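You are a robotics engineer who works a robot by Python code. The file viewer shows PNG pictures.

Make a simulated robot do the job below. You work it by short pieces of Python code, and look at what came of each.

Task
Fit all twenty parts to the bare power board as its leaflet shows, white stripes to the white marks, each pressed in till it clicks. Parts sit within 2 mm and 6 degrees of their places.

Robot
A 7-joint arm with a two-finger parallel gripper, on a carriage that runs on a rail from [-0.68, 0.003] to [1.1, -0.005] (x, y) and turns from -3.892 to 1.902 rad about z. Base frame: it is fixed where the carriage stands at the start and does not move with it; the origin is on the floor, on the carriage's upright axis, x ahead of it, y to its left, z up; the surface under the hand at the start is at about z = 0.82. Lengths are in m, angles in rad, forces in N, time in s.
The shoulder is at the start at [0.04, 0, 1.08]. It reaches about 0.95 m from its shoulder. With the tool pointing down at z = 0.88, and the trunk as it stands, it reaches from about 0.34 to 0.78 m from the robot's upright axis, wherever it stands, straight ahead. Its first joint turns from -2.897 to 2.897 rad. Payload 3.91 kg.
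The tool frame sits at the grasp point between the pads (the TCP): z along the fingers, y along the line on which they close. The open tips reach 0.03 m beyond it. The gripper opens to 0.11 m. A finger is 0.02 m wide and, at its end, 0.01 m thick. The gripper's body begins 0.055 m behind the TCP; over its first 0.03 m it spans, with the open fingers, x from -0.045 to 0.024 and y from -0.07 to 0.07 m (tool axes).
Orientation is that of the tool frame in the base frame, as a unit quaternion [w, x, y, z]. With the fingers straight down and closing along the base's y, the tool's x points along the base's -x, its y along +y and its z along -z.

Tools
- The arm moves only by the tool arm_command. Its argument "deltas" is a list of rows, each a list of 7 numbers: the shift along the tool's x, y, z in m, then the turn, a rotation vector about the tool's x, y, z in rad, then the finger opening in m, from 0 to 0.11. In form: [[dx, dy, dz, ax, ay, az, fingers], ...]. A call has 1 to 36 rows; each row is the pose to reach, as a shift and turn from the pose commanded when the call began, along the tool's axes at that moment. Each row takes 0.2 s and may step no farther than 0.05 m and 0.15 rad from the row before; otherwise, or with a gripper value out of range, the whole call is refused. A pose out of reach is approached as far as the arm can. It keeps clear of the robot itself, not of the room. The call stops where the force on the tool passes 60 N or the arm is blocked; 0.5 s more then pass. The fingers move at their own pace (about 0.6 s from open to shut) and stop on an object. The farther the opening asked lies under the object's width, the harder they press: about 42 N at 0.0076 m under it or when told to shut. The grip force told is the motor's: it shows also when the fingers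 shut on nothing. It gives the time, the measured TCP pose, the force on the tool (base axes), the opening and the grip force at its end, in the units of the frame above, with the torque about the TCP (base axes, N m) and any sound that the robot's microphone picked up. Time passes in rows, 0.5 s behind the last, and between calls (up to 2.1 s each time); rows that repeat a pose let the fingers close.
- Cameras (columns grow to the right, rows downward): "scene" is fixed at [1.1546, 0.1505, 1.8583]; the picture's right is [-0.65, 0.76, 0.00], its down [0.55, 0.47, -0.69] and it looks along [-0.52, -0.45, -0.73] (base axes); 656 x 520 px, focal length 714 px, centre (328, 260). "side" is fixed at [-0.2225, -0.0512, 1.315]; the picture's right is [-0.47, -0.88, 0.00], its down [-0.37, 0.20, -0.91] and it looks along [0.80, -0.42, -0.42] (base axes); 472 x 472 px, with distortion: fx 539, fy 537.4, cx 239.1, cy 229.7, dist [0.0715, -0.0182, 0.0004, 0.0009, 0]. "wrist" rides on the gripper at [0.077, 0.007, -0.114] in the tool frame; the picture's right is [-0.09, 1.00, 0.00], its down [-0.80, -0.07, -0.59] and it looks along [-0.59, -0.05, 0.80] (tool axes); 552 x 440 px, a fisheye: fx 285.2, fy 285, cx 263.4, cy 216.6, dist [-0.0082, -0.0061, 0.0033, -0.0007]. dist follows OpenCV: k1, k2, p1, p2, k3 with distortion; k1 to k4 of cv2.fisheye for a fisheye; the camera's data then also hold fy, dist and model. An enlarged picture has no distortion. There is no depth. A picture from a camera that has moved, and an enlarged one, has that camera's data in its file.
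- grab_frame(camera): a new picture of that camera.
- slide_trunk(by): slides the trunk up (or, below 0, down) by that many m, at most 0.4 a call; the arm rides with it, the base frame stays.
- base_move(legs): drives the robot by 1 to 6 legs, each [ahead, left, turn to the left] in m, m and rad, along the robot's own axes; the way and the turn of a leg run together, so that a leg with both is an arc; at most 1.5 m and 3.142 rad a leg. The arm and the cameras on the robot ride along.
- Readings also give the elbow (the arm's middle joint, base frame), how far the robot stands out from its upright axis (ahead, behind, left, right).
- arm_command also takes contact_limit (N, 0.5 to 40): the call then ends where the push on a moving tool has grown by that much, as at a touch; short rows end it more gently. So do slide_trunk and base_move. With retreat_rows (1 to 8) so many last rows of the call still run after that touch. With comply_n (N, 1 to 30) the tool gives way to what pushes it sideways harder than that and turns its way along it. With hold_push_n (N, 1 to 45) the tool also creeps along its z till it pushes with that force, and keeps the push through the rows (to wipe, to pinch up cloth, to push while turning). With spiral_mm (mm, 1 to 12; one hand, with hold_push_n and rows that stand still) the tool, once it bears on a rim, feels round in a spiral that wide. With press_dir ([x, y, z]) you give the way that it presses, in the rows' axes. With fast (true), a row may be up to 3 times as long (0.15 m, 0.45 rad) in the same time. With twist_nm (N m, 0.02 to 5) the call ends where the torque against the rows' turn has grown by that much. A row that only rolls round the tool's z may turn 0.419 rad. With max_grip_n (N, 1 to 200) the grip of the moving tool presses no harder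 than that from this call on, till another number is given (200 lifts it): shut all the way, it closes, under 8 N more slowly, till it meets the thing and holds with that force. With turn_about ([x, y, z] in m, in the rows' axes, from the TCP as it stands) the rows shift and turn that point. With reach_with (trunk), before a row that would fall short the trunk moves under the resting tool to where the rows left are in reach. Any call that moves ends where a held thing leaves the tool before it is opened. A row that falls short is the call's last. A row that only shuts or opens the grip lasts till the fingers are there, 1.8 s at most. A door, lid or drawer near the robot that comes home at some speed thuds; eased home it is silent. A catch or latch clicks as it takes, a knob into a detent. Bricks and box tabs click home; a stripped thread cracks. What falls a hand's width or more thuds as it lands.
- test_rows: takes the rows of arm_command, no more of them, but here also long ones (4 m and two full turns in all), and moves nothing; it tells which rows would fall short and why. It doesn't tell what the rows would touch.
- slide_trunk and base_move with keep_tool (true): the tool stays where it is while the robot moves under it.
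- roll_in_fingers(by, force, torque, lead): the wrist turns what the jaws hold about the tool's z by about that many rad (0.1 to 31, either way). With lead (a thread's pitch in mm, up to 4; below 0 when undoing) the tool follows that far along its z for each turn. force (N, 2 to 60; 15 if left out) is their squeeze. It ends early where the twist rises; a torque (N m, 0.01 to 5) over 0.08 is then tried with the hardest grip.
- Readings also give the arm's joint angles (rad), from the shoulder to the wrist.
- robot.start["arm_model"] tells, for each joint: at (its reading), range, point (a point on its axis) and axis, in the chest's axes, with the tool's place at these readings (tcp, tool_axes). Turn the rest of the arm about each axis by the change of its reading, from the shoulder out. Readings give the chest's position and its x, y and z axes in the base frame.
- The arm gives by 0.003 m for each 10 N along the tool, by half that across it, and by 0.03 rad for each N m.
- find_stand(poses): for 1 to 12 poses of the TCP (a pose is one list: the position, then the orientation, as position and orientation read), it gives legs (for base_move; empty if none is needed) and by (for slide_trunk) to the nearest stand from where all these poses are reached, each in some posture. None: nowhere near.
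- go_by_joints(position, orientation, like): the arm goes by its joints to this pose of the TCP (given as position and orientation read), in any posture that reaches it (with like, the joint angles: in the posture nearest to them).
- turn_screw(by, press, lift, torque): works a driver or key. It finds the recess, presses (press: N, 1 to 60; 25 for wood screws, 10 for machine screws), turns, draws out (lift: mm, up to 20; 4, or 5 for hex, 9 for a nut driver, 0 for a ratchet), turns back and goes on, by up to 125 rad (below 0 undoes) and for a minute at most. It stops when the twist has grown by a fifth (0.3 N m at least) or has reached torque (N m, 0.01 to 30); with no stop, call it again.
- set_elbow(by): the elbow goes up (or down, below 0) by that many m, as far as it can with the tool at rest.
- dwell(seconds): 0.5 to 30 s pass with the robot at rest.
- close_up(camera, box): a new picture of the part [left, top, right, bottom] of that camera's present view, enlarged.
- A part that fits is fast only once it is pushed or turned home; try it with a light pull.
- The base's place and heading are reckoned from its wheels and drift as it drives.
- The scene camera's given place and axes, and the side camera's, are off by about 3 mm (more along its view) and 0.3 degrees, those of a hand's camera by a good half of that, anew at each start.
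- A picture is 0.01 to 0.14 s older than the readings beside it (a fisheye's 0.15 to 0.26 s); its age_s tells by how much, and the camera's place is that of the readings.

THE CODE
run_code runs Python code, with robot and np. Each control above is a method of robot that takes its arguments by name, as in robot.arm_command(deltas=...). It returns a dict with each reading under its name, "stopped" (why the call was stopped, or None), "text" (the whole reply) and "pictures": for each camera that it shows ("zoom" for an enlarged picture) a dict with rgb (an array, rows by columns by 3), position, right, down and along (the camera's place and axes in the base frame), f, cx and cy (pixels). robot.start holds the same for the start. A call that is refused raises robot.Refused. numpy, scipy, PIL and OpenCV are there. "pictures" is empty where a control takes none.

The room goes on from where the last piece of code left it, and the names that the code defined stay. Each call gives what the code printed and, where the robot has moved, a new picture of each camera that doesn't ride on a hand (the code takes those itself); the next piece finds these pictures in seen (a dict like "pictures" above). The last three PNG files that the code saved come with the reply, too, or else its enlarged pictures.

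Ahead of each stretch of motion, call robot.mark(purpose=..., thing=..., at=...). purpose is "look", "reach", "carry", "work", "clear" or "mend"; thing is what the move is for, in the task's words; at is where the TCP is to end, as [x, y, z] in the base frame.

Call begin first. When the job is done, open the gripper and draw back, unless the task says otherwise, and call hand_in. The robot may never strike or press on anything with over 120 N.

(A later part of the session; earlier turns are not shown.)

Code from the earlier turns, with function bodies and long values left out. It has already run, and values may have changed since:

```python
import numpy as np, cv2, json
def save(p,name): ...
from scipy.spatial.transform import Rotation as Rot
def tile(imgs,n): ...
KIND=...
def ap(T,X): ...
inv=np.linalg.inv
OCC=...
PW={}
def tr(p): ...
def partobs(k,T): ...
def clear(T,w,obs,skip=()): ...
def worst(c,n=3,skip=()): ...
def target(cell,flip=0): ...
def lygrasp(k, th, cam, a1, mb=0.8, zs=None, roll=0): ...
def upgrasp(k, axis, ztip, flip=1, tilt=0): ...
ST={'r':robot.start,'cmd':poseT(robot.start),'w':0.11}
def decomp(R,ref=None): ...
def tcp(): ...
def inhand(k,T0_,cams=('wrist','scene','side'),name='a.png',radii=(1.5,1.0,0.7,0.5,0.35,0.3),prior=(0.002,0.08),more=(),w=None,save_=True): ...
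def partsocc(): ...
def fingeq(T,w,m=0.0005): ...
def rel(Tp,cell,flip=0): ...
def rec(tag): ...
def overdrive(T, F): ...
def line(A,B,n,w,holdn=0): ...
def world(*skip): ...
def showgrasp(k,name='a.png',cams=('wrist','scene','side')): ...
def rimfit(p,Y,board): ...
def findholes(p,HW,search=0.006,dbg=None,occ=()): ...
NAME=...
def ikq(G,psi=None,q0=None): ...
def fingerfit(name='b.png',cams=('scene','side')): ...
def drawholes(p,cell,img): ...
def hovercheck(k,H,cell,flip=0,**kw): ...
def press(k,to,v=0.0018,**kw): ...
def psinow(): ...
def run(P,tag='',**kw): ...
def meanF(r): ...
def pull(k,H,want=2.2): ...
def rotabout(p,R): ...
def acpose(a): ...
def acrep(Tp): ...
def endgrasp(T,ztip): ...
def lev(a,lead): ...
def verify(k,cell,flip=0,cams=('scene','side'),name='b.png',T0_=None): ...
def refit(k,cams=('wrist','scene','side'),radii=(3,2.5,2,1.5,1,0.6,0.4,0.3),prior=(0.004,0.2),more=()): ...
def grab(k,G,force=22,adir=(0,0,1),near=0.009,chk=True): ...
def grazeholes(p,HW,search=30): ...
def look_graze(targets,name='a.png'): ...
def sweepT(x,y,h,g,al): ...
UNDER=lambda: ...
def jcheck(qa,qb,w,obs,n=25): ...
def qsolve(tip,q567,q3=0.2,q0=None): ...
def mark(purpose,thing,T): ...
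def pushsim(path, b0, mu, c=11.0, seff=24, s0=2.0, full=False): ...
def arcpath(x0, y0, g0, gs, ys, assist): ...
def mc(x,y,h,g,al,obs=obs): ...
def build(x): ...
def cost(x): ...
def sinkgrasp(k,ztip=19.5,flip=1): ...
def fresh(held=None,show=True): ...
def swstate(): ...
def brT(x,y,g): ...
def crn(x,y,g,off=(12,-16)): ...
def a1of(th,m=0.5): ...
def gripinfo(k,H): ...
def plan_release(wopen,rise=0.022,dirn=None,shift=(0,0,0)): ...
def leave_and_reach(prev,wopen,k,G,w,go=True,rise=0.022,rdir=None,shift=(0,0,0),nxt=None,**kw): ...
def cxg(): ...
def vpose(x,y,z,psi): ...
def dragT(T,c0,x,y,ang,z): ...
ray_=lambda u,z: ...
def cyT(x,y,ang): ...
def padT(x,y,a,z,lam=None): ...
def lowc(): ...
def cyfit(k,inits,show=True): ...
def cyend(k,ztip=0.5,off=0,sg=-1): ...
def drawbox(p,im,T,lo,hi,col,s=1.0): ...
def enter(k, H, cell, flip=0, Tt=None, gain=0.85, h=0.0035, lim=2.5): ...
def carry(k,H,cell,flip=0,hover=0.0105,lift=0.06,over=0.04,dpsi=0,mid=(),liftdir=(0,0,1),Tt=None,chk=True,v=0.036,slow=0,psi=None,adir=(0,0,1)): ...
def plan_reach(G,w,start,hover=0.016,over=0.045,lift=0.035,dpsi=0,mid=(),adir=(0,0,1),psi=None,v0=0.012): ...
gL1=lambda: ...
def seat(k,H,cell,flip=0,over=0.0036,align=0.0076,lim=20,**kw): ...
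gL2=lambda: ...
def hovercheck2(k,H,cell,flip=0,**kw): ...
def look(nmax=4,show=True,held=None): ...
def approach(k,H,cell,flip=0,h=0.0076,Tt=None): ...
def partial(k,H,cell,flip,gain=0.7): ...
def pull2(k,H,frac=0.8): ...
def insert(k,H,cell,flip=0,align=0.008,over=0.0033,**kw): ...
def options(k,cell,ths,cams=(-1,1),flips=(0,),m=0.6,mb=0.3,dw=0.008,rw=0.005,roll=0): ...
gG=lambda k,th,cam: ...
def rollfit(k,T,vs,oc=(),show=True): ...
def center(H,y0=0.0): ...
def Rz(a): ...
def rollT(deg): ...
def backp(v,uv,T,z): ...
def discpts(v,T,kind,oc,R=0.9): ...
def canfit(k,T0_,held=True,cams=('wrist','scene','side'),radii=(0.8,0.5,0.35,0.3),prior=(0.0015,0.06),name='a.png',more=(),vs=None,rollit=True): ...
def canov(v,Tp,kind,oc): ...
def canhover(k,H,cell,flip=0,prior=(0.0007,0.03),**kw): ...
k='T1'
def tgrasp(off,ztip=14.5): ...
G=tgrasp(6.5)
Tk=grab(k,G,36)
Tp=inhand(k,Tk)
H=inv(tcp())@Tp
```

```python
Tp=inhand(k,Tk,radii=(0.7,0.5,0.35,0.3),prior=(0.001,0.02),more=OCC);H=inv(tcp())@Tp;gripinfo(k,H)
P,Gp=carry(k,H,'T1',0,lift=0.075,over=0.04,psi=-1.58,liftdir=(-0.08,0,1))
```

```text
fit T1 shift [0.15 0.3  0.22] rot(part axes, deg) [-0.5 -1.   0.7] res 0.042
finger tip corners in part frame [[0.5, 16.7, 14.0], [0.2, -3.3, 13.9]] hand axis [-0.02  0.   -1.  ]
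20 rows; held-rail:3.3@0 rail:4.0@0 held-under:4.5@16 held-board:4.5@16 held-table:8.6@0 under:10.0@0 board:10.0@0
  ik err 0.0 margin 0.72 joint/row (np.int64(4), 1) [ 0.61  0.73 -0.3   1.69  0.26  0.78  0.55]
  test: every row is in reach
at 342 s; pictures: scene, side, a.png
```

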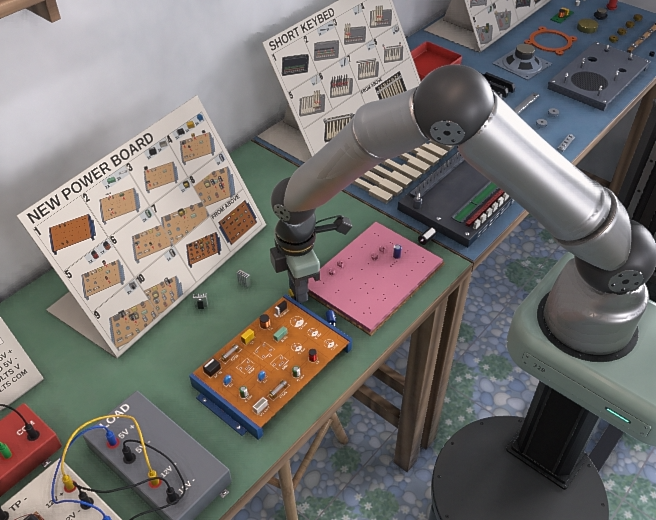

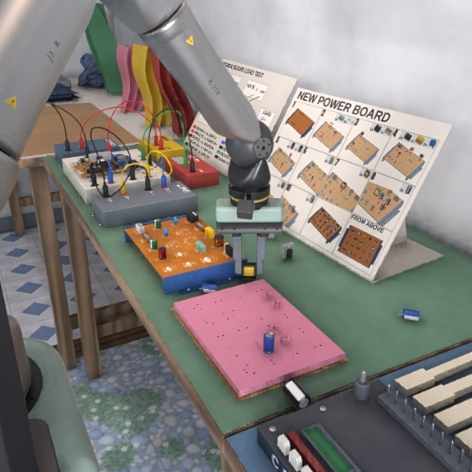

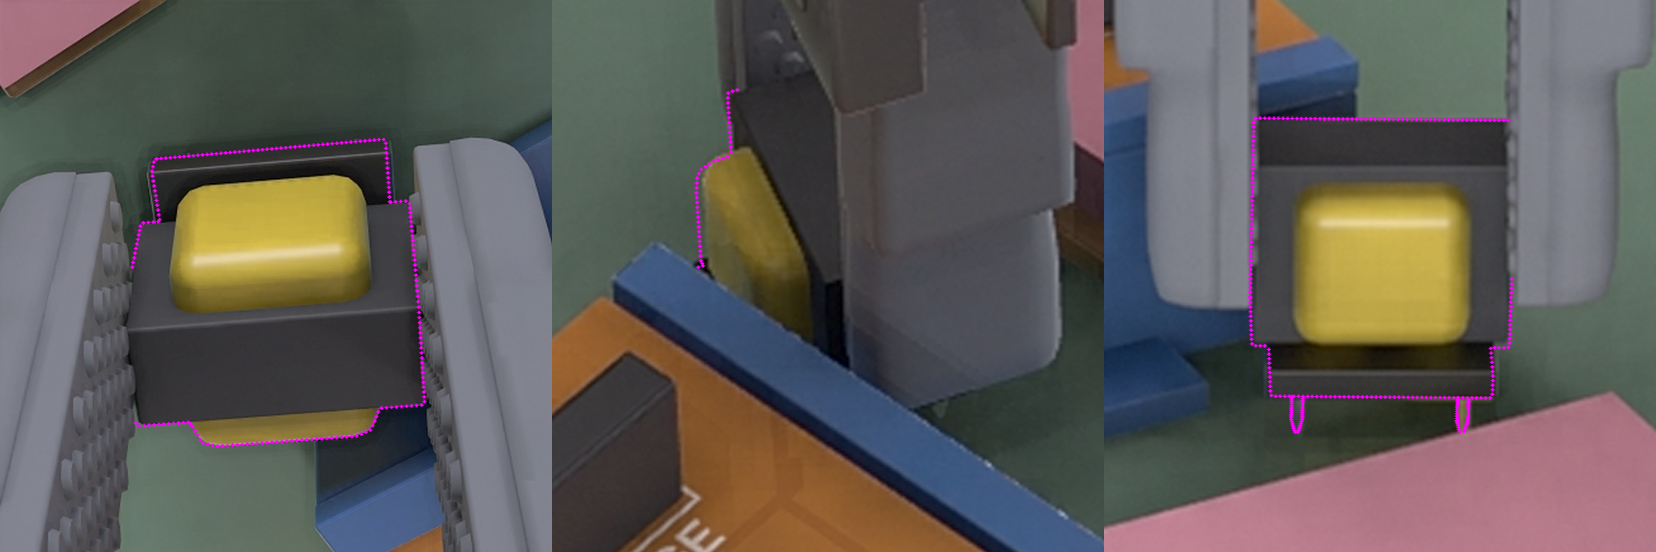

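```python
mark('carry',NAME[KIND[k]],Gp);r=run(P,'carry T1')
H1=hovercheck(k,H,'T1',0,radii=(0.7,0.5,0.35,0.3),prior=(0.001,0.02));gripinfo(k,H1)
```

```text
[carry T1] n=20 t=346.4 stop=None F=[0.0, 0.2, 0.1] M=[-0.01, -0.03, -0.02] w=26.7 g=33.1 q=[ 0.39  0.79 -0.63  1.7   0.57  0.86  0.32] ['mean force: [0.02, -0.01, -0.62]']
seen-read [ 0.26 -0.8  -1.02 -0.43 -0.38 -0.89] n 22 res 0.1 sig [0.07 0.04 0.1 ] 
goal-seen [ 0.95 -1.3  -1.13 -3.74  2.4  -2.22]
fit T1 shift [0.11 0.14 0.01] rot(part axes, deg) [ 0.3 -0.5  0.2] res 0.061
part in place frame: mm [-0.74  1.59 11.61] deg [ 0.5 -0.6  0.4]
pin tips off holes [array([-0.62,  1.71,  5.63]), array([-0.62,  1.59,  5.44]), array([-0.73,  1.71,  5.78]), array([-0.73,  1.59,  5.59])]
finger tip corners in part frame [[0.6, 16.6, 13.9], [0.2, -3.4, 13.9]] hand axis [-0.03 -0.   -1.  ]
at 346 s; pictures: scene, side, a.png
```

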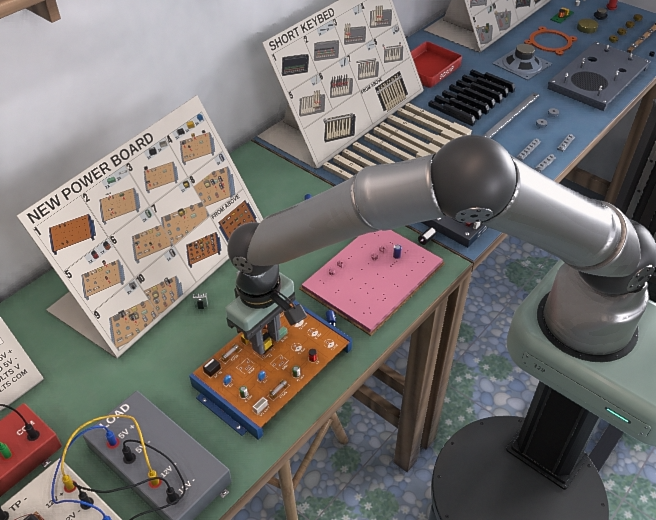

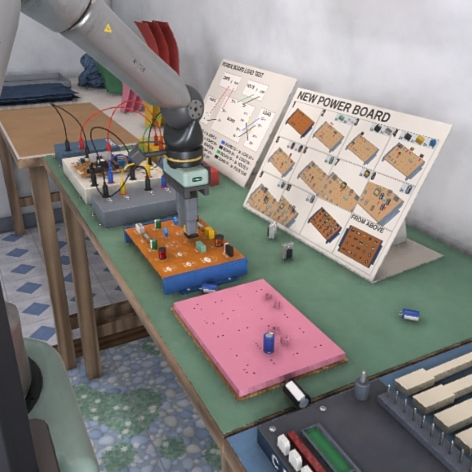

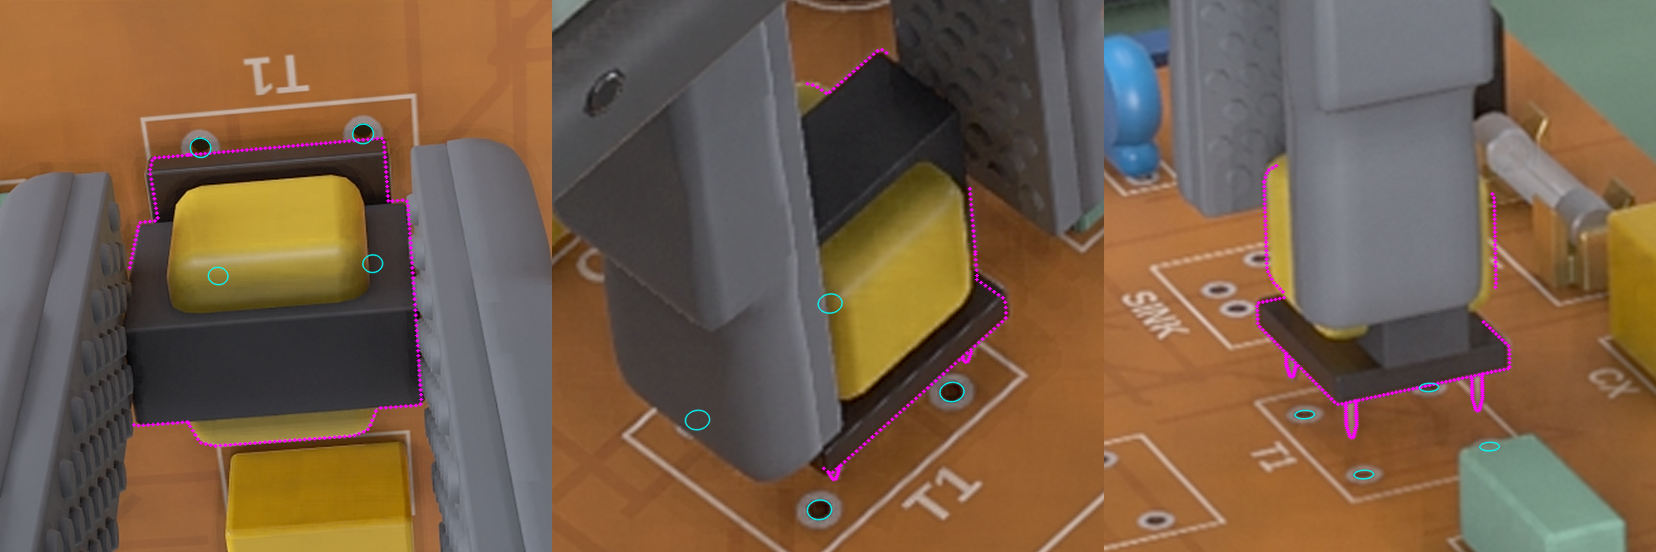

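```python
H=H1;approach(k,H,'T1')
```

```text
[approach T1] n=6 t=347.7 stop=None F=[0.3, 0.3, 0.1] M=[-0.03, -0.06, -0.02] w=26.7 g=32.7 q=[ 0.38  0.81 -0.63  1.69  0.56  0.86  0.33] ['mean force: [0.02, -0.14, -0.52]']
seen-read [ 0.21 -0.44 -1.16 -1.48 -1.05 -1.07] n 22 res 0.11 sig [0.07 0.03 0.09] 
goal-seen [-0.93  0.7   0.53  1.49 -3.26 -6.87]
part in place frame: mm [ 0.84 -0.77  7.09] deg [-0.1  0.2  0.4]
pin tips off holes [array([ 0.87, -0.72,  1.07]), array([ 0.87, -0.84,  1.13]), array([ 0.76, -0.72,  1.05]), array([ 0.76, -0.84,  1.1 ])]
at 348 s; pictures: scene, side, a.png
```

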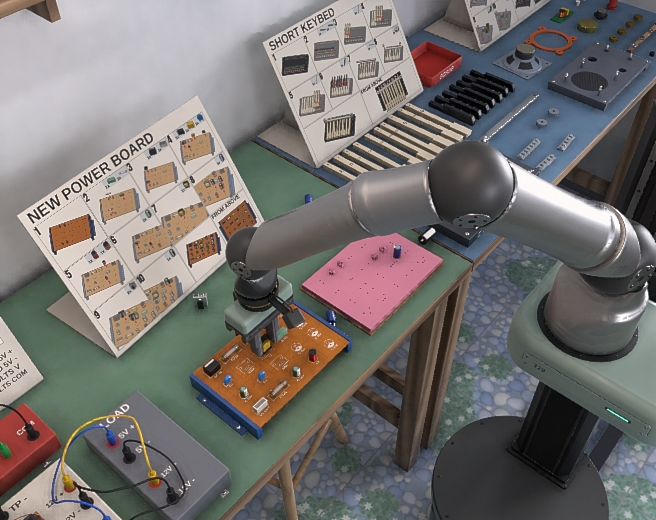

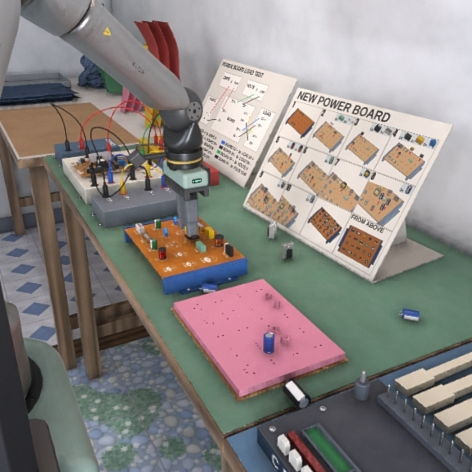

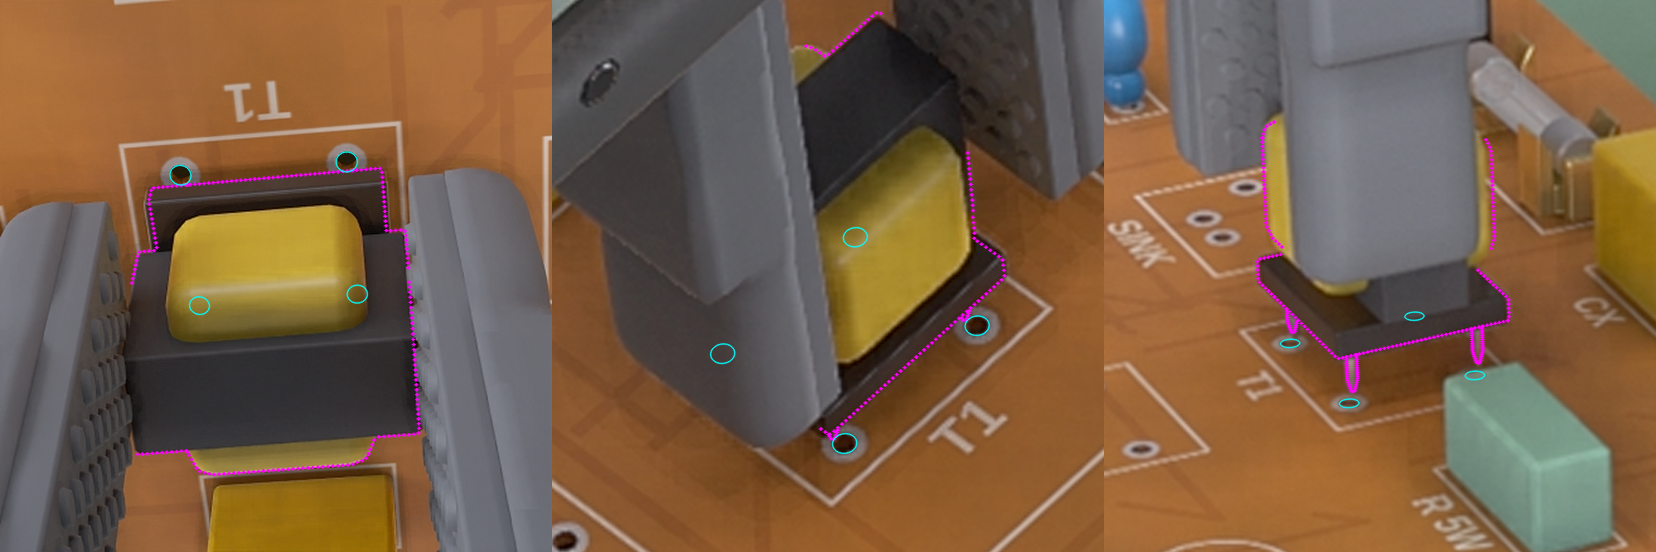

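```python
ok=seat(k,H,'T1',0,over=0.0048,align=0.0068,lim=24,Tt=partial(k,H,'T1',0,0.65))
```

```text
[insert T1] n=9 t=349.7 stop=None F=[-5.5, 3.6, 13.0] M=[0.15, -0.3, 0.03] w=26.8 g=33.4 q=[ 0.39  0.82 -0.62  1.7   0.58  0.84  0.32] ['mean force: [-5.09, 2.6, 11.6]', 'heard: snap']
11.6 N -> ease off 4.0 mm
[ease T1] n=4 t=350.6 stop=None F=[-2.7, 1.5, 4.2] M=[0.04, -0.2, 0.05] w=26.8 g=33.6 q=[ 0.39  0.82 -0.62  1.7   0.58  0.84  0.32] []
seen-read [-0.09 -0.59 -0.66 -0.41  0.07  0.91] n 20 res 0.14 sig [0.06 0.03 0.09] 
goal-seen [ 0.72 -0.15 -1.09  0.52  8.47  1.82]
part in place frame: mm [-0.07 -0.15  0.31] deg [-0.  -0.5 -0.1]
SEATED
at 351 s; pictures: scene, side, a.png
```

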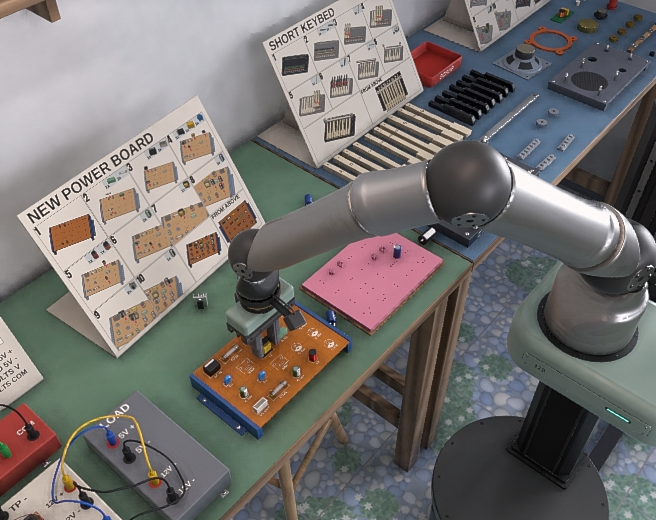

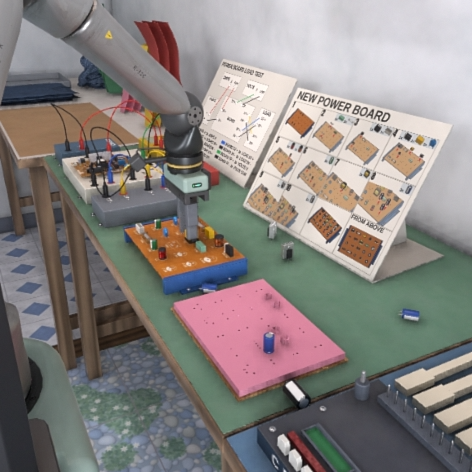

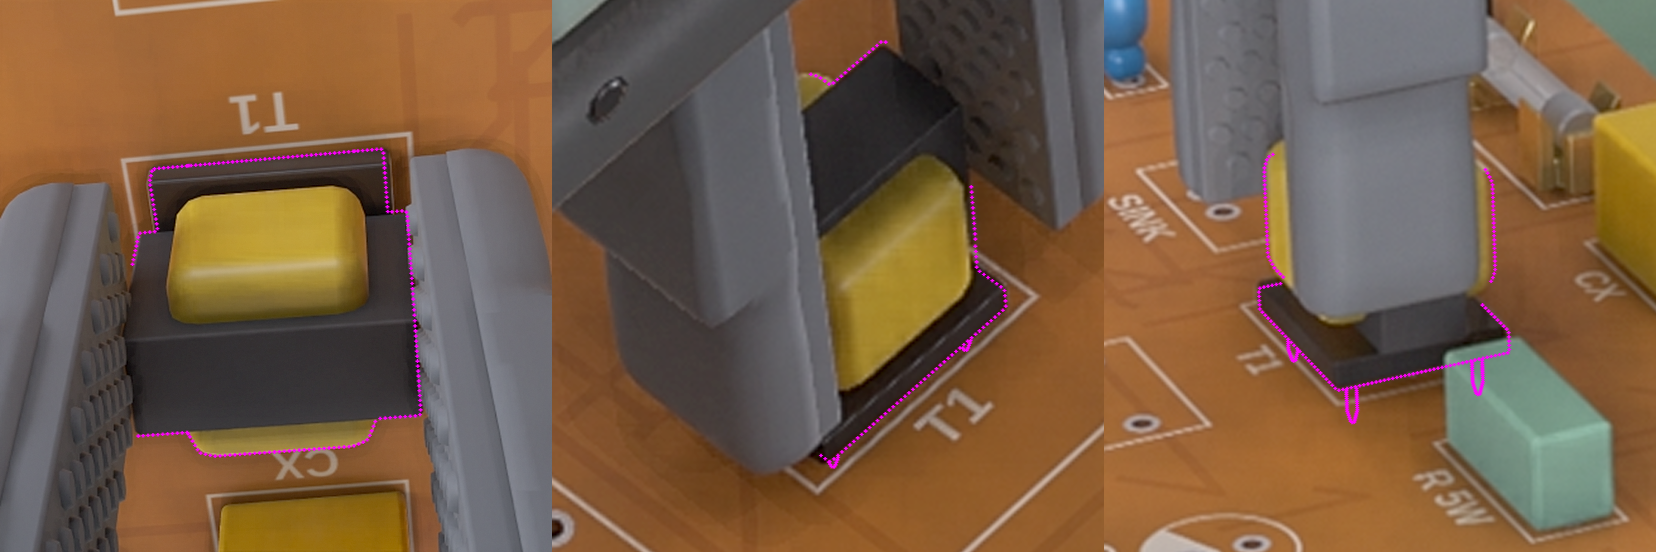

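```python
ims=[]
for kk,cams in(('Ba',('side',)),('Bb',('scene','side')),('Bc',('scene','side')),('K',('scene','side'))):
    print(kk,PW[kk][:3].round(3).tolist())
    Tp=canfit(kk,PW[kk],held=False,cams=cams,radii=(1.5,1,0.6,0.4,0.3),prior=(0.002,0.1),more=OCC,name=None);ims+=[canov(v,Tp,KIND[kk],ST['oc']) for v in ST['vs']];ST['new'+kk]=Tp
save(tile(ims[:3],3),'a.png');save(tile(ims[3:5],2),'b.png');save(tile(ims[5:],2),'c.png')
```

```text
Ba [[-0.14, -0.67, -0.729, 0.299], [0.156, 0.713, -0.684, -0.622], [0.978, -0.209, 0.004, 0.829]]
  stripe edges ('side', 'side', [(-1, -29.2, 0.4)]) -> roll -0.2
canfit Ba shift [ 0.77 -0.89 -0.72] rot(part axes) [-0.9  0.7  0.2] res 0.037 disc []
Bb [[-0.165, -0.744, -0.648, 0.518], [0.148, 0.63, -0.762, -0.374], [0.975, -0.222, 0.006, 0.829]]
  stripe edges ('side', 'side', [(-1, -29.0, 0.43)]) -> roll 0.0
canfit Bb shift [-0.    0.68  0.05] rot(part axes) [ 0.2 -0.  -0.2] res 0.057 disc []
Bc [[-0.884, 0.467, 0.004, 0.308], [-0.467, -0.884, -0.008, -0.38], [-0.0, -0.009, 1.0, 0.836]]
  stripe edges ('scene', 'top', [(-1, -29.8, 0.35), (1, 33.3, 0.36)]) -> roll 1.7
  stripe edges ('side', 'top', [(-1, -26.7, 0.38), (1, 31.9, 0.37)]) -> roll 2.6
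canfit Bc shift [0.24 0.13 0.17] rot(part axes) [0.2 0.9 1.2] res 0.047 disc [('scene', 34, np.float64(0.639)), ('side', 34, np.float64(0.635))]
K [[-0.029, 0.029, -0.999, 0.236], [-0.925, 0.379, 0.038, -0.369], [0.379, 0.925, 0.015, 0.832]]
  stripe edges ('side', 'top', [(-1, -30.6, 0.18), (1, 29.9, 0.19)]) -> roll -0.4
canfit K shift [-0.01 -0.11 -0.13] rot(part axes) [-0.6 -0.1 -0.2] res 0.063 disc [('side', 34, np.float64(0.614))]
at 351 s; pictures: a.png, b.png, c.png
```

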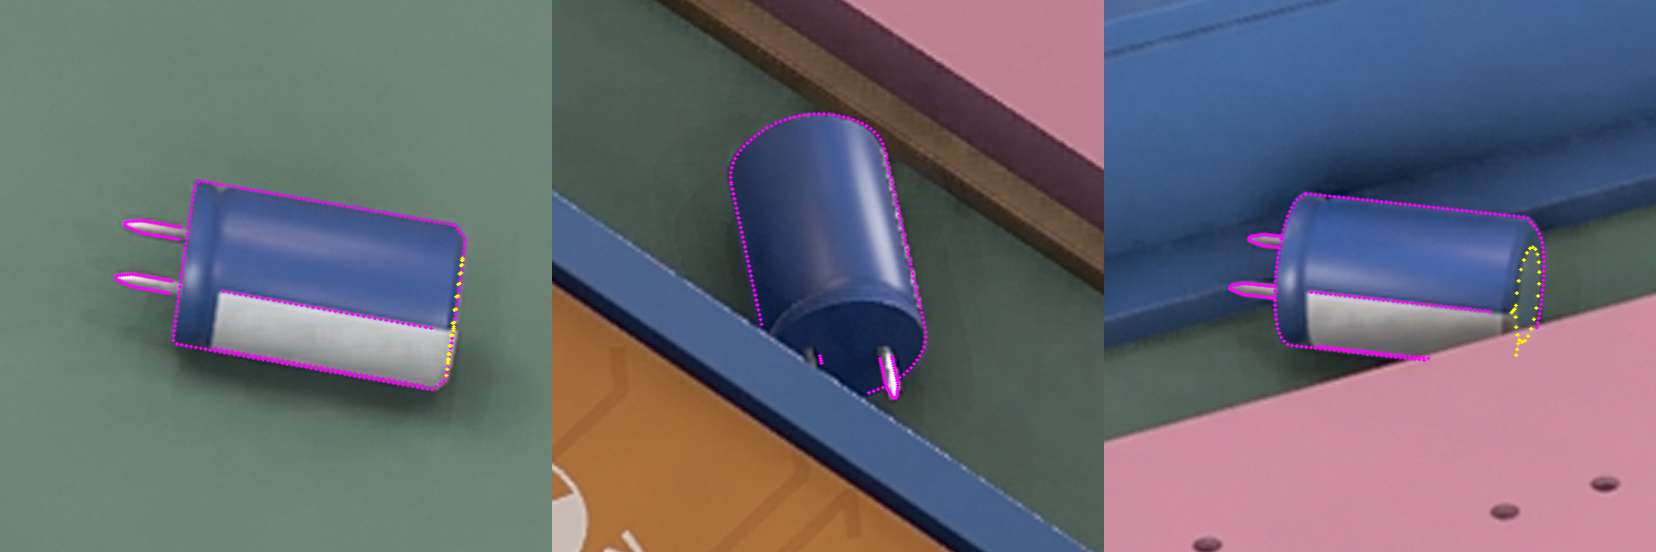

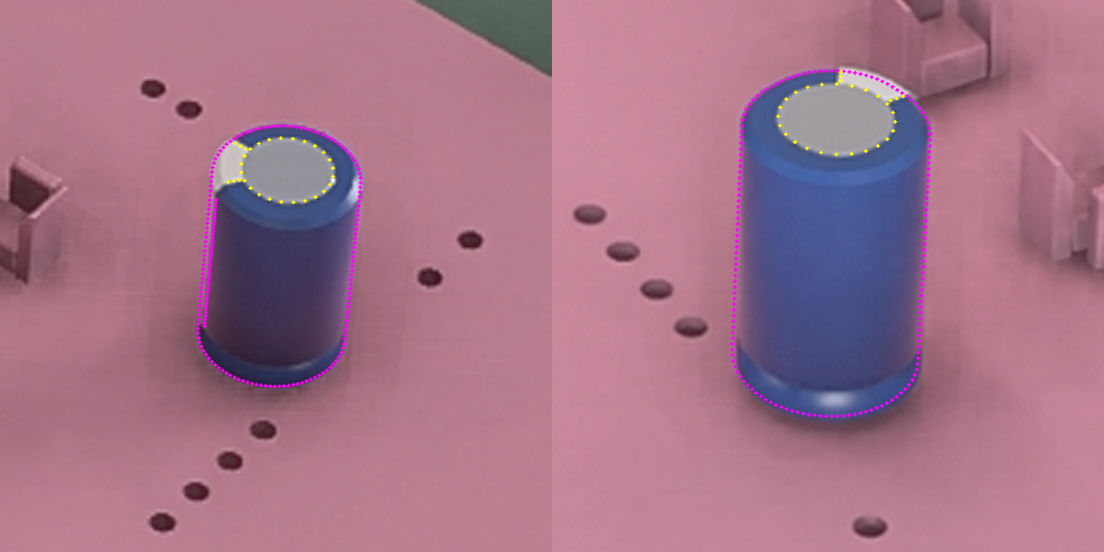

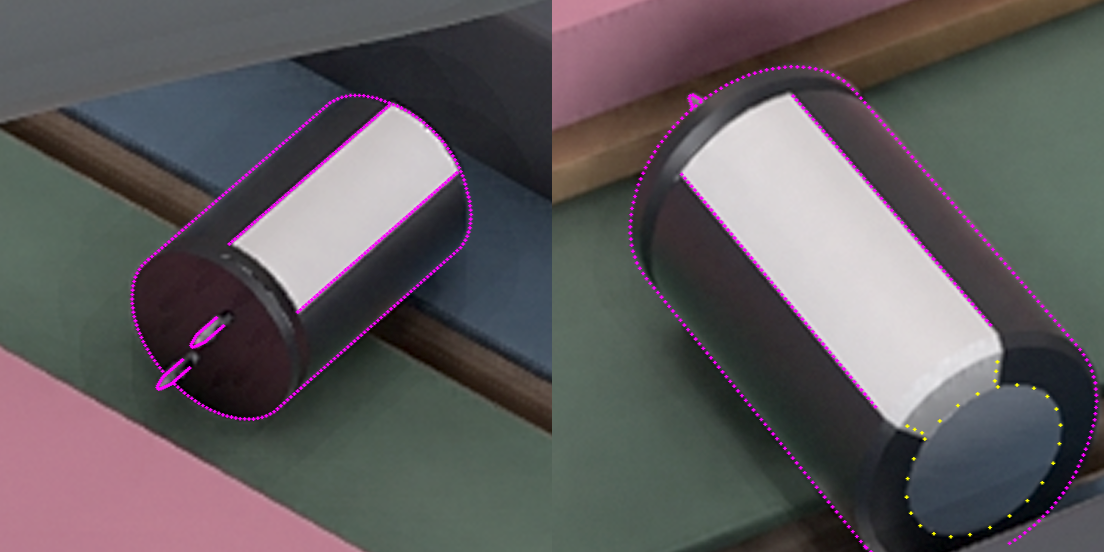

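```python
for kk in('Bb','Bc','K'): PW[kk]=ST['new'+kk]
options('Ba','C25b',(30,35,40,45,50),m=2,mb=0.9)
print()
options('Ba','C25c',(35,45),cams=(-1,),m=2,mb=0.9)
print()
for mb in(0.9,3.5,5.3):
    options('Bb','C25c',(30,35,40,45),cams=(-1,),m=2,mb=mb,dw=0.006)
```

```text
Ba 30 -1 pick ['leaflet2*:35.7', 'keys*:58.3', 'table*:59.1', 'wall*:135.4'] psi -2.39 e0.0 m0.47 j6 [1.71 1.29 0.05 0.73 0.28 1.54 0.63]
       C25b axis [-0.84  0.19 -0.5 ] ['AC*:-2.2', 'under*:-0.9', 'board*:-0.9', 'CYb*:2.8'] psi 2.93 e38.1 m0.00 j6 [ 1.18  1.31  0.86  1.28 -0.99  2.01 -3.  ]
Ba 30 1 pick ['leaflet2*:-3.4', 'keys*:58.8', 'table*:67.5', 'wall*:135.4'] psi 0.75 e0.0 m0.48 j6 [ 1.79  1.3   0.3   0.73  0.05  1.52 -2.42]
       C25b axis [-0.84  0.19 -0.5 ] ['T1*:-5.3', 'R:7.9', 'L2:12.8', 'CYa*:13.4'] psi -0.22 e0.0 m0.33 j6 [ 0.59  1.12 -0.22  1.28 -0.3   1.67 -0.46]
Ba 35 -1 pick ['leaflet2*:18.4', 'keys*:51.4', 'table*:52.3', 'wall*:123.7'] psi -2.39 e0.0 m0.33 j6 [1.73 1.38 0.09 0.57 0.29 1.68 0.65]
       C25b axis [-0.8   0.17 -0.58] ['CYb*:-1.3', 'AC*:2.3', 'board*:5.1', 'R:10.0'] psi 2.93 e17.0 m0.00 j7 [ 1.24  1.29  0.92  1.34 -1.01  1.99 -3.  ]
Ba 35 1 pick ['leaflet2*:-3.4', 'keys*:52.8', 'table*:60.4', 'wall*:124.1'] psi 0.75 e0.0 m0.34 j6 [ 1.78  1.39  0.28  0.57  0.11  1.67 -2.43]
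       C25b axis [-0.8   0.17 -0.58] ['T1*:-2.1', 'R:10.0', 'L2:12.9', 'rail:21.3'] psi -0.22 e0.0 m0.41 j6 [ 0.62  1.06 -0.17  1.34 -0.31  1.59 -0.43]
Ba 40 -1 pick ['leaflet2*:2.6', 'keys*:44.8', 'table*:45.2', 'wall*:113.0'] psi -2.39 e1.4 m0.09 j6 [1.73 1.57 0.13 0.2  0.31 1.91 0.71]
       C25b axis [-0.75  0.16 -0.65] ['CYb*:3.1', 'R:11.8', 'AC*:12.2', 'L2:13.4'] psi 2.93 e12.6 m0.00 j7 [ 1.28  1.26  0.95  1.4  -1.01  1.92 -3.  ]
Ba 40 1 pick ['leaflet2*:-3.3', 'keys*:46.6', 'table*:47.0', 'wall*:113.2'] psi 0.75 e1.4 m0.10 j6 [ 1.74  1.57  0.22  0.2   0.22  1.91 -2.42]
       C25b axis [-0.75  0.16 -0.65] ['T1*:5.9', 'R:11.8', 'L2:13.4', 'rail:21.0'] psi -0.22 e0.0 m0.50 j6 [ 0.65  1.01 -0.13  1.4  -0.31  1.51 -0.42]
Ba 45 -1 pick ['leaflet2*:-3.4', 'table*:37.7', 'keys*:38.7', 'wall*:103.2'] psi -2.39 e18.5 m0.12 j6 [1.75 1.52 0.12 0.33 0.35 1.89 0.69]
       C25b axis [-0.69  0.15 -0.71] ['R:13.4', 'L2:13.9', 'CYb*:17.9', 'rail:20.3'] psi 2.93 e8.3 m0.00 j7 [ 1.32  1.23  0.98  1.46 -1.02  1.84 -3.  ]
Ba 45 1 pick ['leaflet2*:-3.4', 'table*:32.6', 'keys*:40.2', 'wall*:103.1'] psi 0.75 e18.5 m0.12 j6 [ 1.76  1.52  0.19  0.33  0.29  1.89 -2.44]
       C25b axis [-0.69  0.15 -0.71] ['R:13.4', 'T1*:13.7', 'L2:13.9', 'rail:20.3'] psi -0.22 e0.0 m0.58 j6 [ 0.68  0.96 -0.1   1.46 -0.3   1.42 -0.41]
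Ba 50 -1 pick ['leaflet2*:-3.5', 'table*:29.9', 'keys*:32.6', 'wall*:94.1'] psi -2.39 e37.8 m0.11 j6 [1.77 1.54 0.16 0.33 0.36 1.9  0.7 ]
       C25b axis [-0.62  0.14 -0.77] ['L2:14.5', 'R:15.1', 'rail:19.4', 'table:31.9'] psi 2.93 e4.3 m0.00 j7 [ 1.37  1.21  1.01  1.52 -1.03  1.76 -3.  ]
Ba 50 1 pick ['leaflet2*:-3.3', 'table*:18.0', 'keys*:33.6', 'wall*:94.2'] psi 0.75 e37.8 m0.11 j6 [ 1.78  1.54  0.22  0.33  0.31  1.9  -2.43]
       C25b axis [-0.62  0.14 -0.77] ['L2:14.5', 'R:15.1', 'rail:19.4', 'T1*:21.2'] psi -0.22 e0.0 m0.67 j6 [ 0.71  0.91 -0.08  1.52 -0.3   1.33 -0.41]

Ba 35 -1 pick ['leaflet2*:18.4', 'keys*:51.4', 'table*:52.3', 'wall*:123.7'] psi -2.39 e0.0 m0.33 j6 [1.73 1.38 0.09 0.57 0.29 1.68 0.65]
       C25c axis [-0.8   0.17 -0.58] ['Ga*:-3.2', 'L2:2.9', 'board*:5.1', 'CYb*:6.2'] psi 2.93 e2.1 m0.00 j7 [ 1.18  1.21  0.83  1.46 -0.88  1.89 -3.  ]
Ba 45 -1 pick ['leaflet2*:-3.4', 'table*:37.7', 'keys*:38.7', 'wall*:103.2'] psi -2.39 e18.5 m0.12 j6 [1.75 1.52 0.12 0.33 0.35 1.89 0.69]
       C25c axis [-0.69  0.15 -0.71] ['L2:6.9', 'Ga*:16.8', 'rail:20.3', 'CYb*:26.9'] psi 2.93 e0.0 m0.04 j7 [ 1.29  1.17  0.93  1.57 -0.93  1.76 -2.97]

Bb 30 -1 pick ['foam:-2.3', 'foambase:-1.7', 'foot:-1.0', 'rail:2.4'] psi -2.27 e0.0 m0.67 j4 [1.36 0.76 0.1  1.89 0.49 0.85 0.6 ]
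       C25c axis [-0.84  0.19 -0.51] ['under*:-1.2', 'board*:-0.7', 'L2:0.5', 'Ga*:1.3'] psi 2.92 e4.7 m0.00 j7 [ 1.15  1.24  0.79  1.4  -0.87  1.96 -3.  ]
Bb 35 -1 pick ['foam:-2.3', 'foambase:-1.2', 'foot:-0.9', 'rail:2.4'] psi -2.27 e0.0 m0.71 j4 [1.38 0.8  0.1  1.85 0.53 0.94 0.55]
       C25c axis [-0.79  0.18 -0.58] ['Ga*:-2.6', 'L2:3.1', 'CYb*:4.9', 'board*:5.5'] psi 2.92 e1.5 m0.00 j7 [ 1.18  1.2   0.82  1.46 -0.87  1.88 -3.  ]
Bb 40 -1 pick ['foam:-2.7', 'foot:-1.4', 'foambase:-1.3', 'rail:2.4'] psi -2.27 e0.0 m0.75 j4 [1.41 0.84 0.11 1.81 0.56 1.02 0.51]
       C25c axis [-0.74  0.17 -0.65] ['Ga*:2.4', 'L2:5.0', 'CYb*:14.7', 'board*:20.3'] psi 2.92 e0.0 m0.01 j7 [ 1.23  1.18  0.87  1.52 -0.9   1.81 -2.99]
Bb 45 -1 pick ['foam:-2.6', 'foot:-1.3', 'foambase:-1.3', 'rail:2.4'] psi -2.27 e0.0 m0.79 j4 [1.44 0.88 0.11 1.77 0.58 1.1  0.49]
       C25c axis [-0.68  0.16 -0.71] ['L2:7.2', 'Ga*:17.3', 'rail:19.9', 'CYb*:26.4'] psi 2.92 e0.0 m0.04 j7 [ 1.29  1.17  0.93  1.57 -0.93  1.75 -2.96]
Bb 30 -1 pick ['foam:-1.6', 'foambase:-0.0', 'foot:0.5', 'rail:2.4'] psi -2.27 e0.0 m0.67 j4 [1.36 0.76 0.1  1.89 0.49 0.86 0.6 ]
       C25c axis [-0.84  0.19 -0.51] ['under*:-1.2', 'board*:-0.7', 'Ga*:-0.3', 'L2:0.0'] psi 2.92 e5.2 m0.00 j7 [ 1.14  1.24  0.8   1.39 -0.87  1.97 -3.  ]
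Bb 35 -1 pick ['foam:-1.7', 'foambase:-0.0', 'foot:0.1', 'rail:2.4'] psi -2.27 e0.0 m0.71 j4 [1.38 0.79 0.1  1.85 0.53 0.94 0.55]
       C25c axis [-0.79  0.18 -0.58] ['Ga*:-2.4', 'L2:1.6', 'CYb*:4.9', 'board*:5.5'] psi 2.92 e1.9 m0.00 j7 [ 1.18  1.21  0.82  1.45 -0.88  1.89 -3.  ]
Bb 40 -1 pick ['foam:-1.4', 'foambase:-0.0', 'foot:0.2', 'rail:2.4'] psi -2.27 e0.0 m0.75 j4 [1.41 0.83 0.1  1.82 0.56 1.02 0.52]
       C25c axis [-0.74  0.17 -0.65] ['Ga*:2.4', 'L2:3.4', 'CYb*:14.2', 'board*:20.3'] psi 2.92 e0.0 m0.01 j7 [ 1.23  1.18  0.87  1.51 -0.89  1.82 -2.99]
Bb 45 -1 pick ['foam:-1.8', 'foot:-0.6', 'foambase:-0.0', 'rail:2.4'] psi -2.27 e0.0 m0.79 j4 [1.44 0.88 0.11 1.78 0.58 1.1  0.49]
       C25c axis [-0.68  0.16 -0.71] ['L2:5.3', 'Ga*:17.3', 'rail:21.8', 'CYb*:26.2'] psi 2.92 e0.0 m0.04 j7 [ 1.29  1.17  0.93  1.56 -0.93  1.76 -2.96]
Bb 30 -1 pick ['foam:-1.2', 'foot:1.7', 'foambase:1.8', 'rail:2.4'] psi -2.27 e0.0 m0.67 j4 [1.35 0.75 0.1  1.89 0.49 0.86 0.6 ]
       C25c axis [-0.84  0.19 -0.51] ['under*:-1.2', 'L2:-0.9', 'board*:-0.8', 'Ga*:-0.6'] psi 2.92 e5.5 m0.00 j7 [ 1.14  1.25  0.8   1.39 -0.87  1.97 -3.  ]
Bb 35 -1 pick ['foam:-1.0', 'foot:1.3', 'foambase:1.8', 'rail:2.4'] psi -2.27 e0.0 m0.71 j4 [1.38 0.79 0.1  1.86 0.53 0.94 0.56]
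       C25c axis [-0.79  0.18 -0.58] ['Ga*:-3.8', 'L2:0.6', 'CYb*:4.4', 'board*:5.5'] psi 2.92 e2.2 m0.00 j7 [ 1.18  1.21  0.83  1.44 -0.88  1.89 -3.  ]
Bb 40 -1 pick ['foam:-0.8', 'foot:0.9', 'foambase:1.8', 'rail:2.4'] psi -2.27 e0.0 m0.75 j4 [1.41 0.83 0.1  1.82 0.56 1.02 0.52]
       C25c axis [-0.74  0.17 -0.65] ['L2:2.3', 'Ga*:2.5', 'CYb*:13.8', 'board*:20.3'] psi 2.92 e0.0 m0.01 j7 [ 1.22  1.18  0.87  1.5  -0.89  1.82 -2.99]
Bb 45 -1 pick ['foam:-1.1', 'foot:0.9', 'foambase:1.8', 'rail:2.4'] psi -2.27 e0.0 m0.79 j4 [1.44 0.87 0.11 1.78 0.58 1.1  0.49]
       C25c axis [-0.68  0.16 -0.71] ['L2:4.1', 'Ga*:17.3', 'rail:23.2', 'CYb*:25.9'] psi 2.92 e0.0 m0.04 j7 [ 1.28  1.17  0.93  1.56 -0.93  1.76 -2.97]
at 351 s; pictures: none, as the robot has not moved
```

```python
print([(o[0],np.round(inv(o[2])[:3,3]*1000,1),np.round(np.array(o[3])*1000,1),np.degrees(Rot.from_matrix(inv(o[2])[:3,:3]).as_rotvec()).round(1)) for o in world() if o[0] in('foam','foambase','leaflet2','keybed','keypost','keytop','keypins','load','plugs')])
```

```text
[('foam', array([ 370.6, -390.6,  827.8]), array([116.,  84.,   7.]), array([ 0. ,  0. , -0.3])), ('foambase', array([ 370.6, -390.6,  822.6]), array([120. ,  88. ,   1.8]), array([ 0. ,  0. , -0.3])), ('leaflet2', array([ -25. , -769.8,  953.3]), array([211.1,   3.5, 150.4]), array([29.4, -0.1, -0.4])), ('keybed', array([  42. , -380.5,  832. ]), array([142. ,  89.5,  12. ]), array([0., 0., 0.])), ('keypost', array([ 169.3, -430. ,  854. ]), array([ 9., 14.]), array([0., 0., 0.])), ('keypost', array([ 169.3, -430. ,  861.5]), array([ 3. , 21.5]), array([0., 0., 0.])), ('keypins', array([  42.5, -456.5,  856. ]), array([122.5,   9.5,  16. ]), array([0., 0., 0.])), ('keytop', array([  37.5, -327.5,  851. ]), array([117.5,  32.5,  11.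 ]), array([0., 0., 0.])), ('load', array([ 911. , -402.5,  841. ]), array([ 59. , 112.5,  21. ]), array([0., 0., 0.])), ('plugs', array([1062.5, -390. ,  895. ]), array([137.5, 100. ,  75. ]), array([0., 0., 0.]))]
at 351 s; pictures: none, as the robot has not moved
```

```python
def yawed(T,deg,zc=0.016):
    c=ap(T,(0,0,zc));return tr(c)@rollT(deg)@tr(-c)@T
def lyg(k,th,cam,m,mb,yaw=0,roll=0,lat=0):
    old=PW[k];Ty=yawed(old,yaw);PW[k]=Ty
    try: G=lygrasp(k,th,cam,a1of(th,m),mb,roll=roll)
    finally: PW[k]=old
    a=Ty[:3,2];n=np.cross([0,0,1],a);n/=np.linalg.norm(n)
    return tr(n*lat/1000)@G,inv(G)@Ty
def minc(c,skip=()): 
    it=[(v,n) for n,v in c.items() if n not in skip];v,n=min(it) if it else (1,'');return round(v*1000,1),n
W0=world('Ba')
for yaw in(-15,-8,0,8,15):
    for th in(35,38,41,44):
        G,Hh=lyg('Ba',th,-1,4,0.9,yaw);e=ikq(G)
        print('Ba yaw',yaw,'th',th,minc(clear(G,0.026,W0),('table',)),e[0][:14],e[0][14:])
print()
PWs=dict(PW)
for th in(35,38,41,44):
  for m in(2,6):
    for cam in(-1,1):
        G,Hh=lyg('Ba',th,cam,m,0.9)
        print(th,m,cam,[(c,minc(clear(target(c)@inv(Hh),0.021,world('Ba','Bb','Bc')),('board','under'))) for c in('C25a','C25b','C25c')])
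```

```text
Ba yaw -15 th 35 (np.float64(38.7), 'leaflet2*') e0.0 m0.53 j6  [1.77 1.26 0.07 0.82 0.41 1.47 0.79]
Ba yaw -15 th 38 (np.float64(33.5), 'leaflet2*') e0.0 m0.47 j6  [1.78 1.3  0.09 0.76 0.42 1.53 0.79]
Ba yaw -15 th 41 (np.float64(25.9), 'leaflet2*') e0.0 m0.41 j6  [1.8  1.34 0.11 0.69 0.43 1.59 0.8 ]
Ba yaw -15 th 44 (np.float64(18.4), 'leaflet2*') e0.0 m0.35 j6  [1.81 1.39 0.13 0.61 0.44 1.66 0.81]
Ba yaw -8 th 35 (np.float64(29.2), 'leaflet2*') e0.0 m0.44 j6  [1.75 1.32 0.08 0.7  0.35 1.57 0.73]
Ba yaw -8 th 38 (np.float64(21.0), 'leaflet2*') e0.0 m0.36 j6  [1.76 1.37 0.1  0.61 0.36 1.65 0.74]
Ba yaw -8 th 41 (np.float64(12.8), 'leaflet2*') e0.0 m0.28 j6  [1.77 1.43 0.13 0.5  0.37 1.73 0.76]
Ba yaw -8 th 44 (np.float64(4.4), 'leaflet2*') e0.0 m0.16 j6  [1.77 1.53 0.15 0.32 0.38 1.85 0.8 ]
Ba yaw 0 th 35 (np.float64(17.1), 'leaflet2*') e0.0 m0.31 j6  [1.73 1.39 0.09 0.54 0.29 1.69 0.66]
Ba yaw 0 th 38 (np.float64(7.6), 'leaflet2*') e0.0 m0.19 j6  [1.73 1.48 0.11 0.37 0.3  1.81 0.68]
Ba yaw 0 th 41 (np.float64(-1.6), 'leaflet2*') e7.4 m0.14 j6  [1.74 1.52 0.12 0.32 0.32 1.87 0.69]
Ba yaw 0 th 44 (np.float64(-3.3), 'leaflet2*') e17.0 m0.12 j6  [1.75 1.52 0.12 0.33 0.35 1.89 0.68]
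Ba yaw 8 th 35 (np.float64(10.5), 'leaflet2*') e0.1 m0.12 j6  [1.7  1.54 0.09 0.23 0.24 1.89 0.59]
Ba yaw 8 th 38 (np.float64(0.0), 'leaflet2*') e15.3 m0.19 j6  [1.71 1.45 0.09 0.44 0.25 1.81 0.56]
Ba yaw 8 th 41 (np.float64(-3.2), 'leaflet2*') e22.5 m0.12 j6  [1.72 1.51 0.1  0.33 0.27 1.89 0.57]
Ba yaw 8 th 44 (np.float64(-3.3), 'leaflet2*') e35.3 m0.11 j6  [1.73 1.52 0.12 0.33 0.28 1.89 0.58]
Ba yaw 15 th 35 (np.float64(7.3), 'leaflet2*') e9.3 m0.13 j6  [1.68 1.5  0.07 0.31 0.2  1.88 0.47]
Ba yaw 15 th 38 (np.float64(-2.3), 'leaflet2*') e21.8 m0.12 j6  [1.69 1.5  0.08 0.33 0.21 1.88 0.47]
Ba yaw 15 th 41 (np.float64(-3.3), 'leaflet2*') e35.5 m0.12 j6  [1.7  1.51 0.09 0.33 0.22 1.89 0.48]
Ba yaw 15 th 44 (np.float64(-3.1), 'leaflet2*') e49.8 m0.11 j6  [1.7  1.51 0.11 0.33 0.22 1.89 0.48]

35 2 -1 [('C25a', (np.float64(-0.7), 'T1')), ('C25b', (np.float64(-1.3), 'CYb*')), ('C25c', (np.float64(-3.2), 'Ga*'))]
35 2 1 [('C25a', (np.float64(-0.7), 'T1')), ('C25b', (np.float64(-2.1), 'T1*')), ('C25c', (np.float64(2.9), 'L2'))]
35 6 -1 [('C25a', (np.float64(1.7), 'T1')), ('C25b', (np.float64(-2.0), 'CYb*')), ('C25c', (np.float64(-3.3), 'Ga*'))]
35 6 1 [('C25a', (np.float64(1.7), 'T1')), ('C25b', (np.float64(1.9), 'T1*')), ('C25c', (np.float64(6.0), 'L2'))]
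38 2 -1 [('C25a', (np.float64(0.5), 'T1')), ('C25b', (np.float64(0.1), 'CYb*')), ('C25c', (np.float64(-3.1), 'Ga*'))]
38 2 1 [('C25a', (np.float64(0.5), 'T1')), ('C25b', (np.float64(2.7), 'T1*')), ('C25c', (np.float64(4.0), 'L2'))]
38 6 -1 [('C25a', (np.float64(3.1), 'T1')), ('C25b', (np.float64(1.1), 'CYb*')), ('C25c', (np.float64(-0.0), 'Ga*'))]
38 6 1 [('C25a', (np.float64(3.1), 'T1')), ('C25b', (np.float64(6.7), 'T1*')), ('C25c', (np.float64(7.1), 'L2'))]
41 2 -1 [('C25a', (np.float64(1.2), 'T1')), ('C25b', (np.float64(6.1), 'CYb*')), ('C25c', (np.float64(5.0), 'Ga*'))]
41 2 1 [('C25a', (np.float64(1.2), 'T1')), ('C25b', (np.float64(7.5), 'T1*')), ('C25c', (np.float64(5.3), 'L2'))]
41 6 -1 [('C25a', (np.float64(4.2), 'T1')), ('C25b', (np.float64(10.1), 'CYb*')), ('C25c', (np.float64(8.3), 'L2'))]
41 6 1 [('C25a', (np.float64(4.2), 'T1')), ('C25b', (np.float64(11.5), 'T1*')), ('C25c', (np.float64(8.3), 'L2'))]
44 2 -1 [('C25a', (np.float64(2.6), 'T1')), ('C25b', (np.float64(13.1), 'R')), ('C25c', (np.float64(6.6), 'L2'))]
44 2 1 [('C25a', (np.float64(2.6), 'T1')), ('C25b', (np.float64(12.1), 'T1*')), ('C25c', (np.float64(6.6), 'L2'))]
44 6 -1 [('C25a', (np.float64(5.4), 'T1')), ('C25b', (np.float64(14.9), 'L2')), ('C25c', (np.float64(9.4), 'L2'))]
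44 6 1 [('C25a', (np.float64(5.4), 'T1')), ('C25b', (np.float64(14.9), 'L2')), ('C25c', (np.float64(9.4), 'L2'))]
at 351 s; pictures: none, as the robot has not moved
```

```python
k='Ba';G,Hh=lyg('Ba',42,-1,5,0.9,-11);print(decomp(G[:3,:3]),worst(clear(G,0.028,world(k)),4),worst(clear(G,0.028,partobs(k,PW[k])),2))
P1,P2=leave_and_reach('T1',0.033,k,G,0.028,go=False,rise=0.02,hover=0.018,lift=0.035,over=0.035,psi=-2.58)
print(P2[:,:6].round(3)[::3])
```

```text
[ 0.3902 -0.6205 -2.5802] ['table:0.9', 'leaflet2*:15.1', 'keys*:35.2', 'table*:42.2'] ['Ba:4.5']
26 rows; R:3.5@0 Ba:9.2@22 under:12.3@0 board:12.3@0 table:18.9@22 CYa:20.5@0 arm-leaflet2:23.7@22
  ik err 0.0 margin 0.25 joint/row (np.int64(6), 19) [ 1.75  1.37 -0.02  0.57  0.54  1.73  0.75]
  test: every row is in reach
21 rows; Ba:9.2@17 table:18.9@17 leaflet2*:23.9@17 T1:24.6@0 under:49.7@0 board:49.7@0 keys*:50.5@17
[[ 0.655 -0.407  0.906 -0.003  0.028 -1.597]
 [ 0.577 -0.455  0.916  0.081 -0.11  -1.806]
 [ 0.488 -0.51   0.906  0.177 -0.268 -2.046]
 [ 0.398 -0.565  0.897  0.272 -0.426 -2.285]
 [ 0.311 -0.619  0.888  0.365 -0.579 -2.518]
 [ 0.288 -0.633  0.855  0.39  -0.621 -2.58 ]
 [ 0.288 -0.633  0.85   0.39  -0.621 -2.58 ]]
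at 351 s; pictures: scene, side
```

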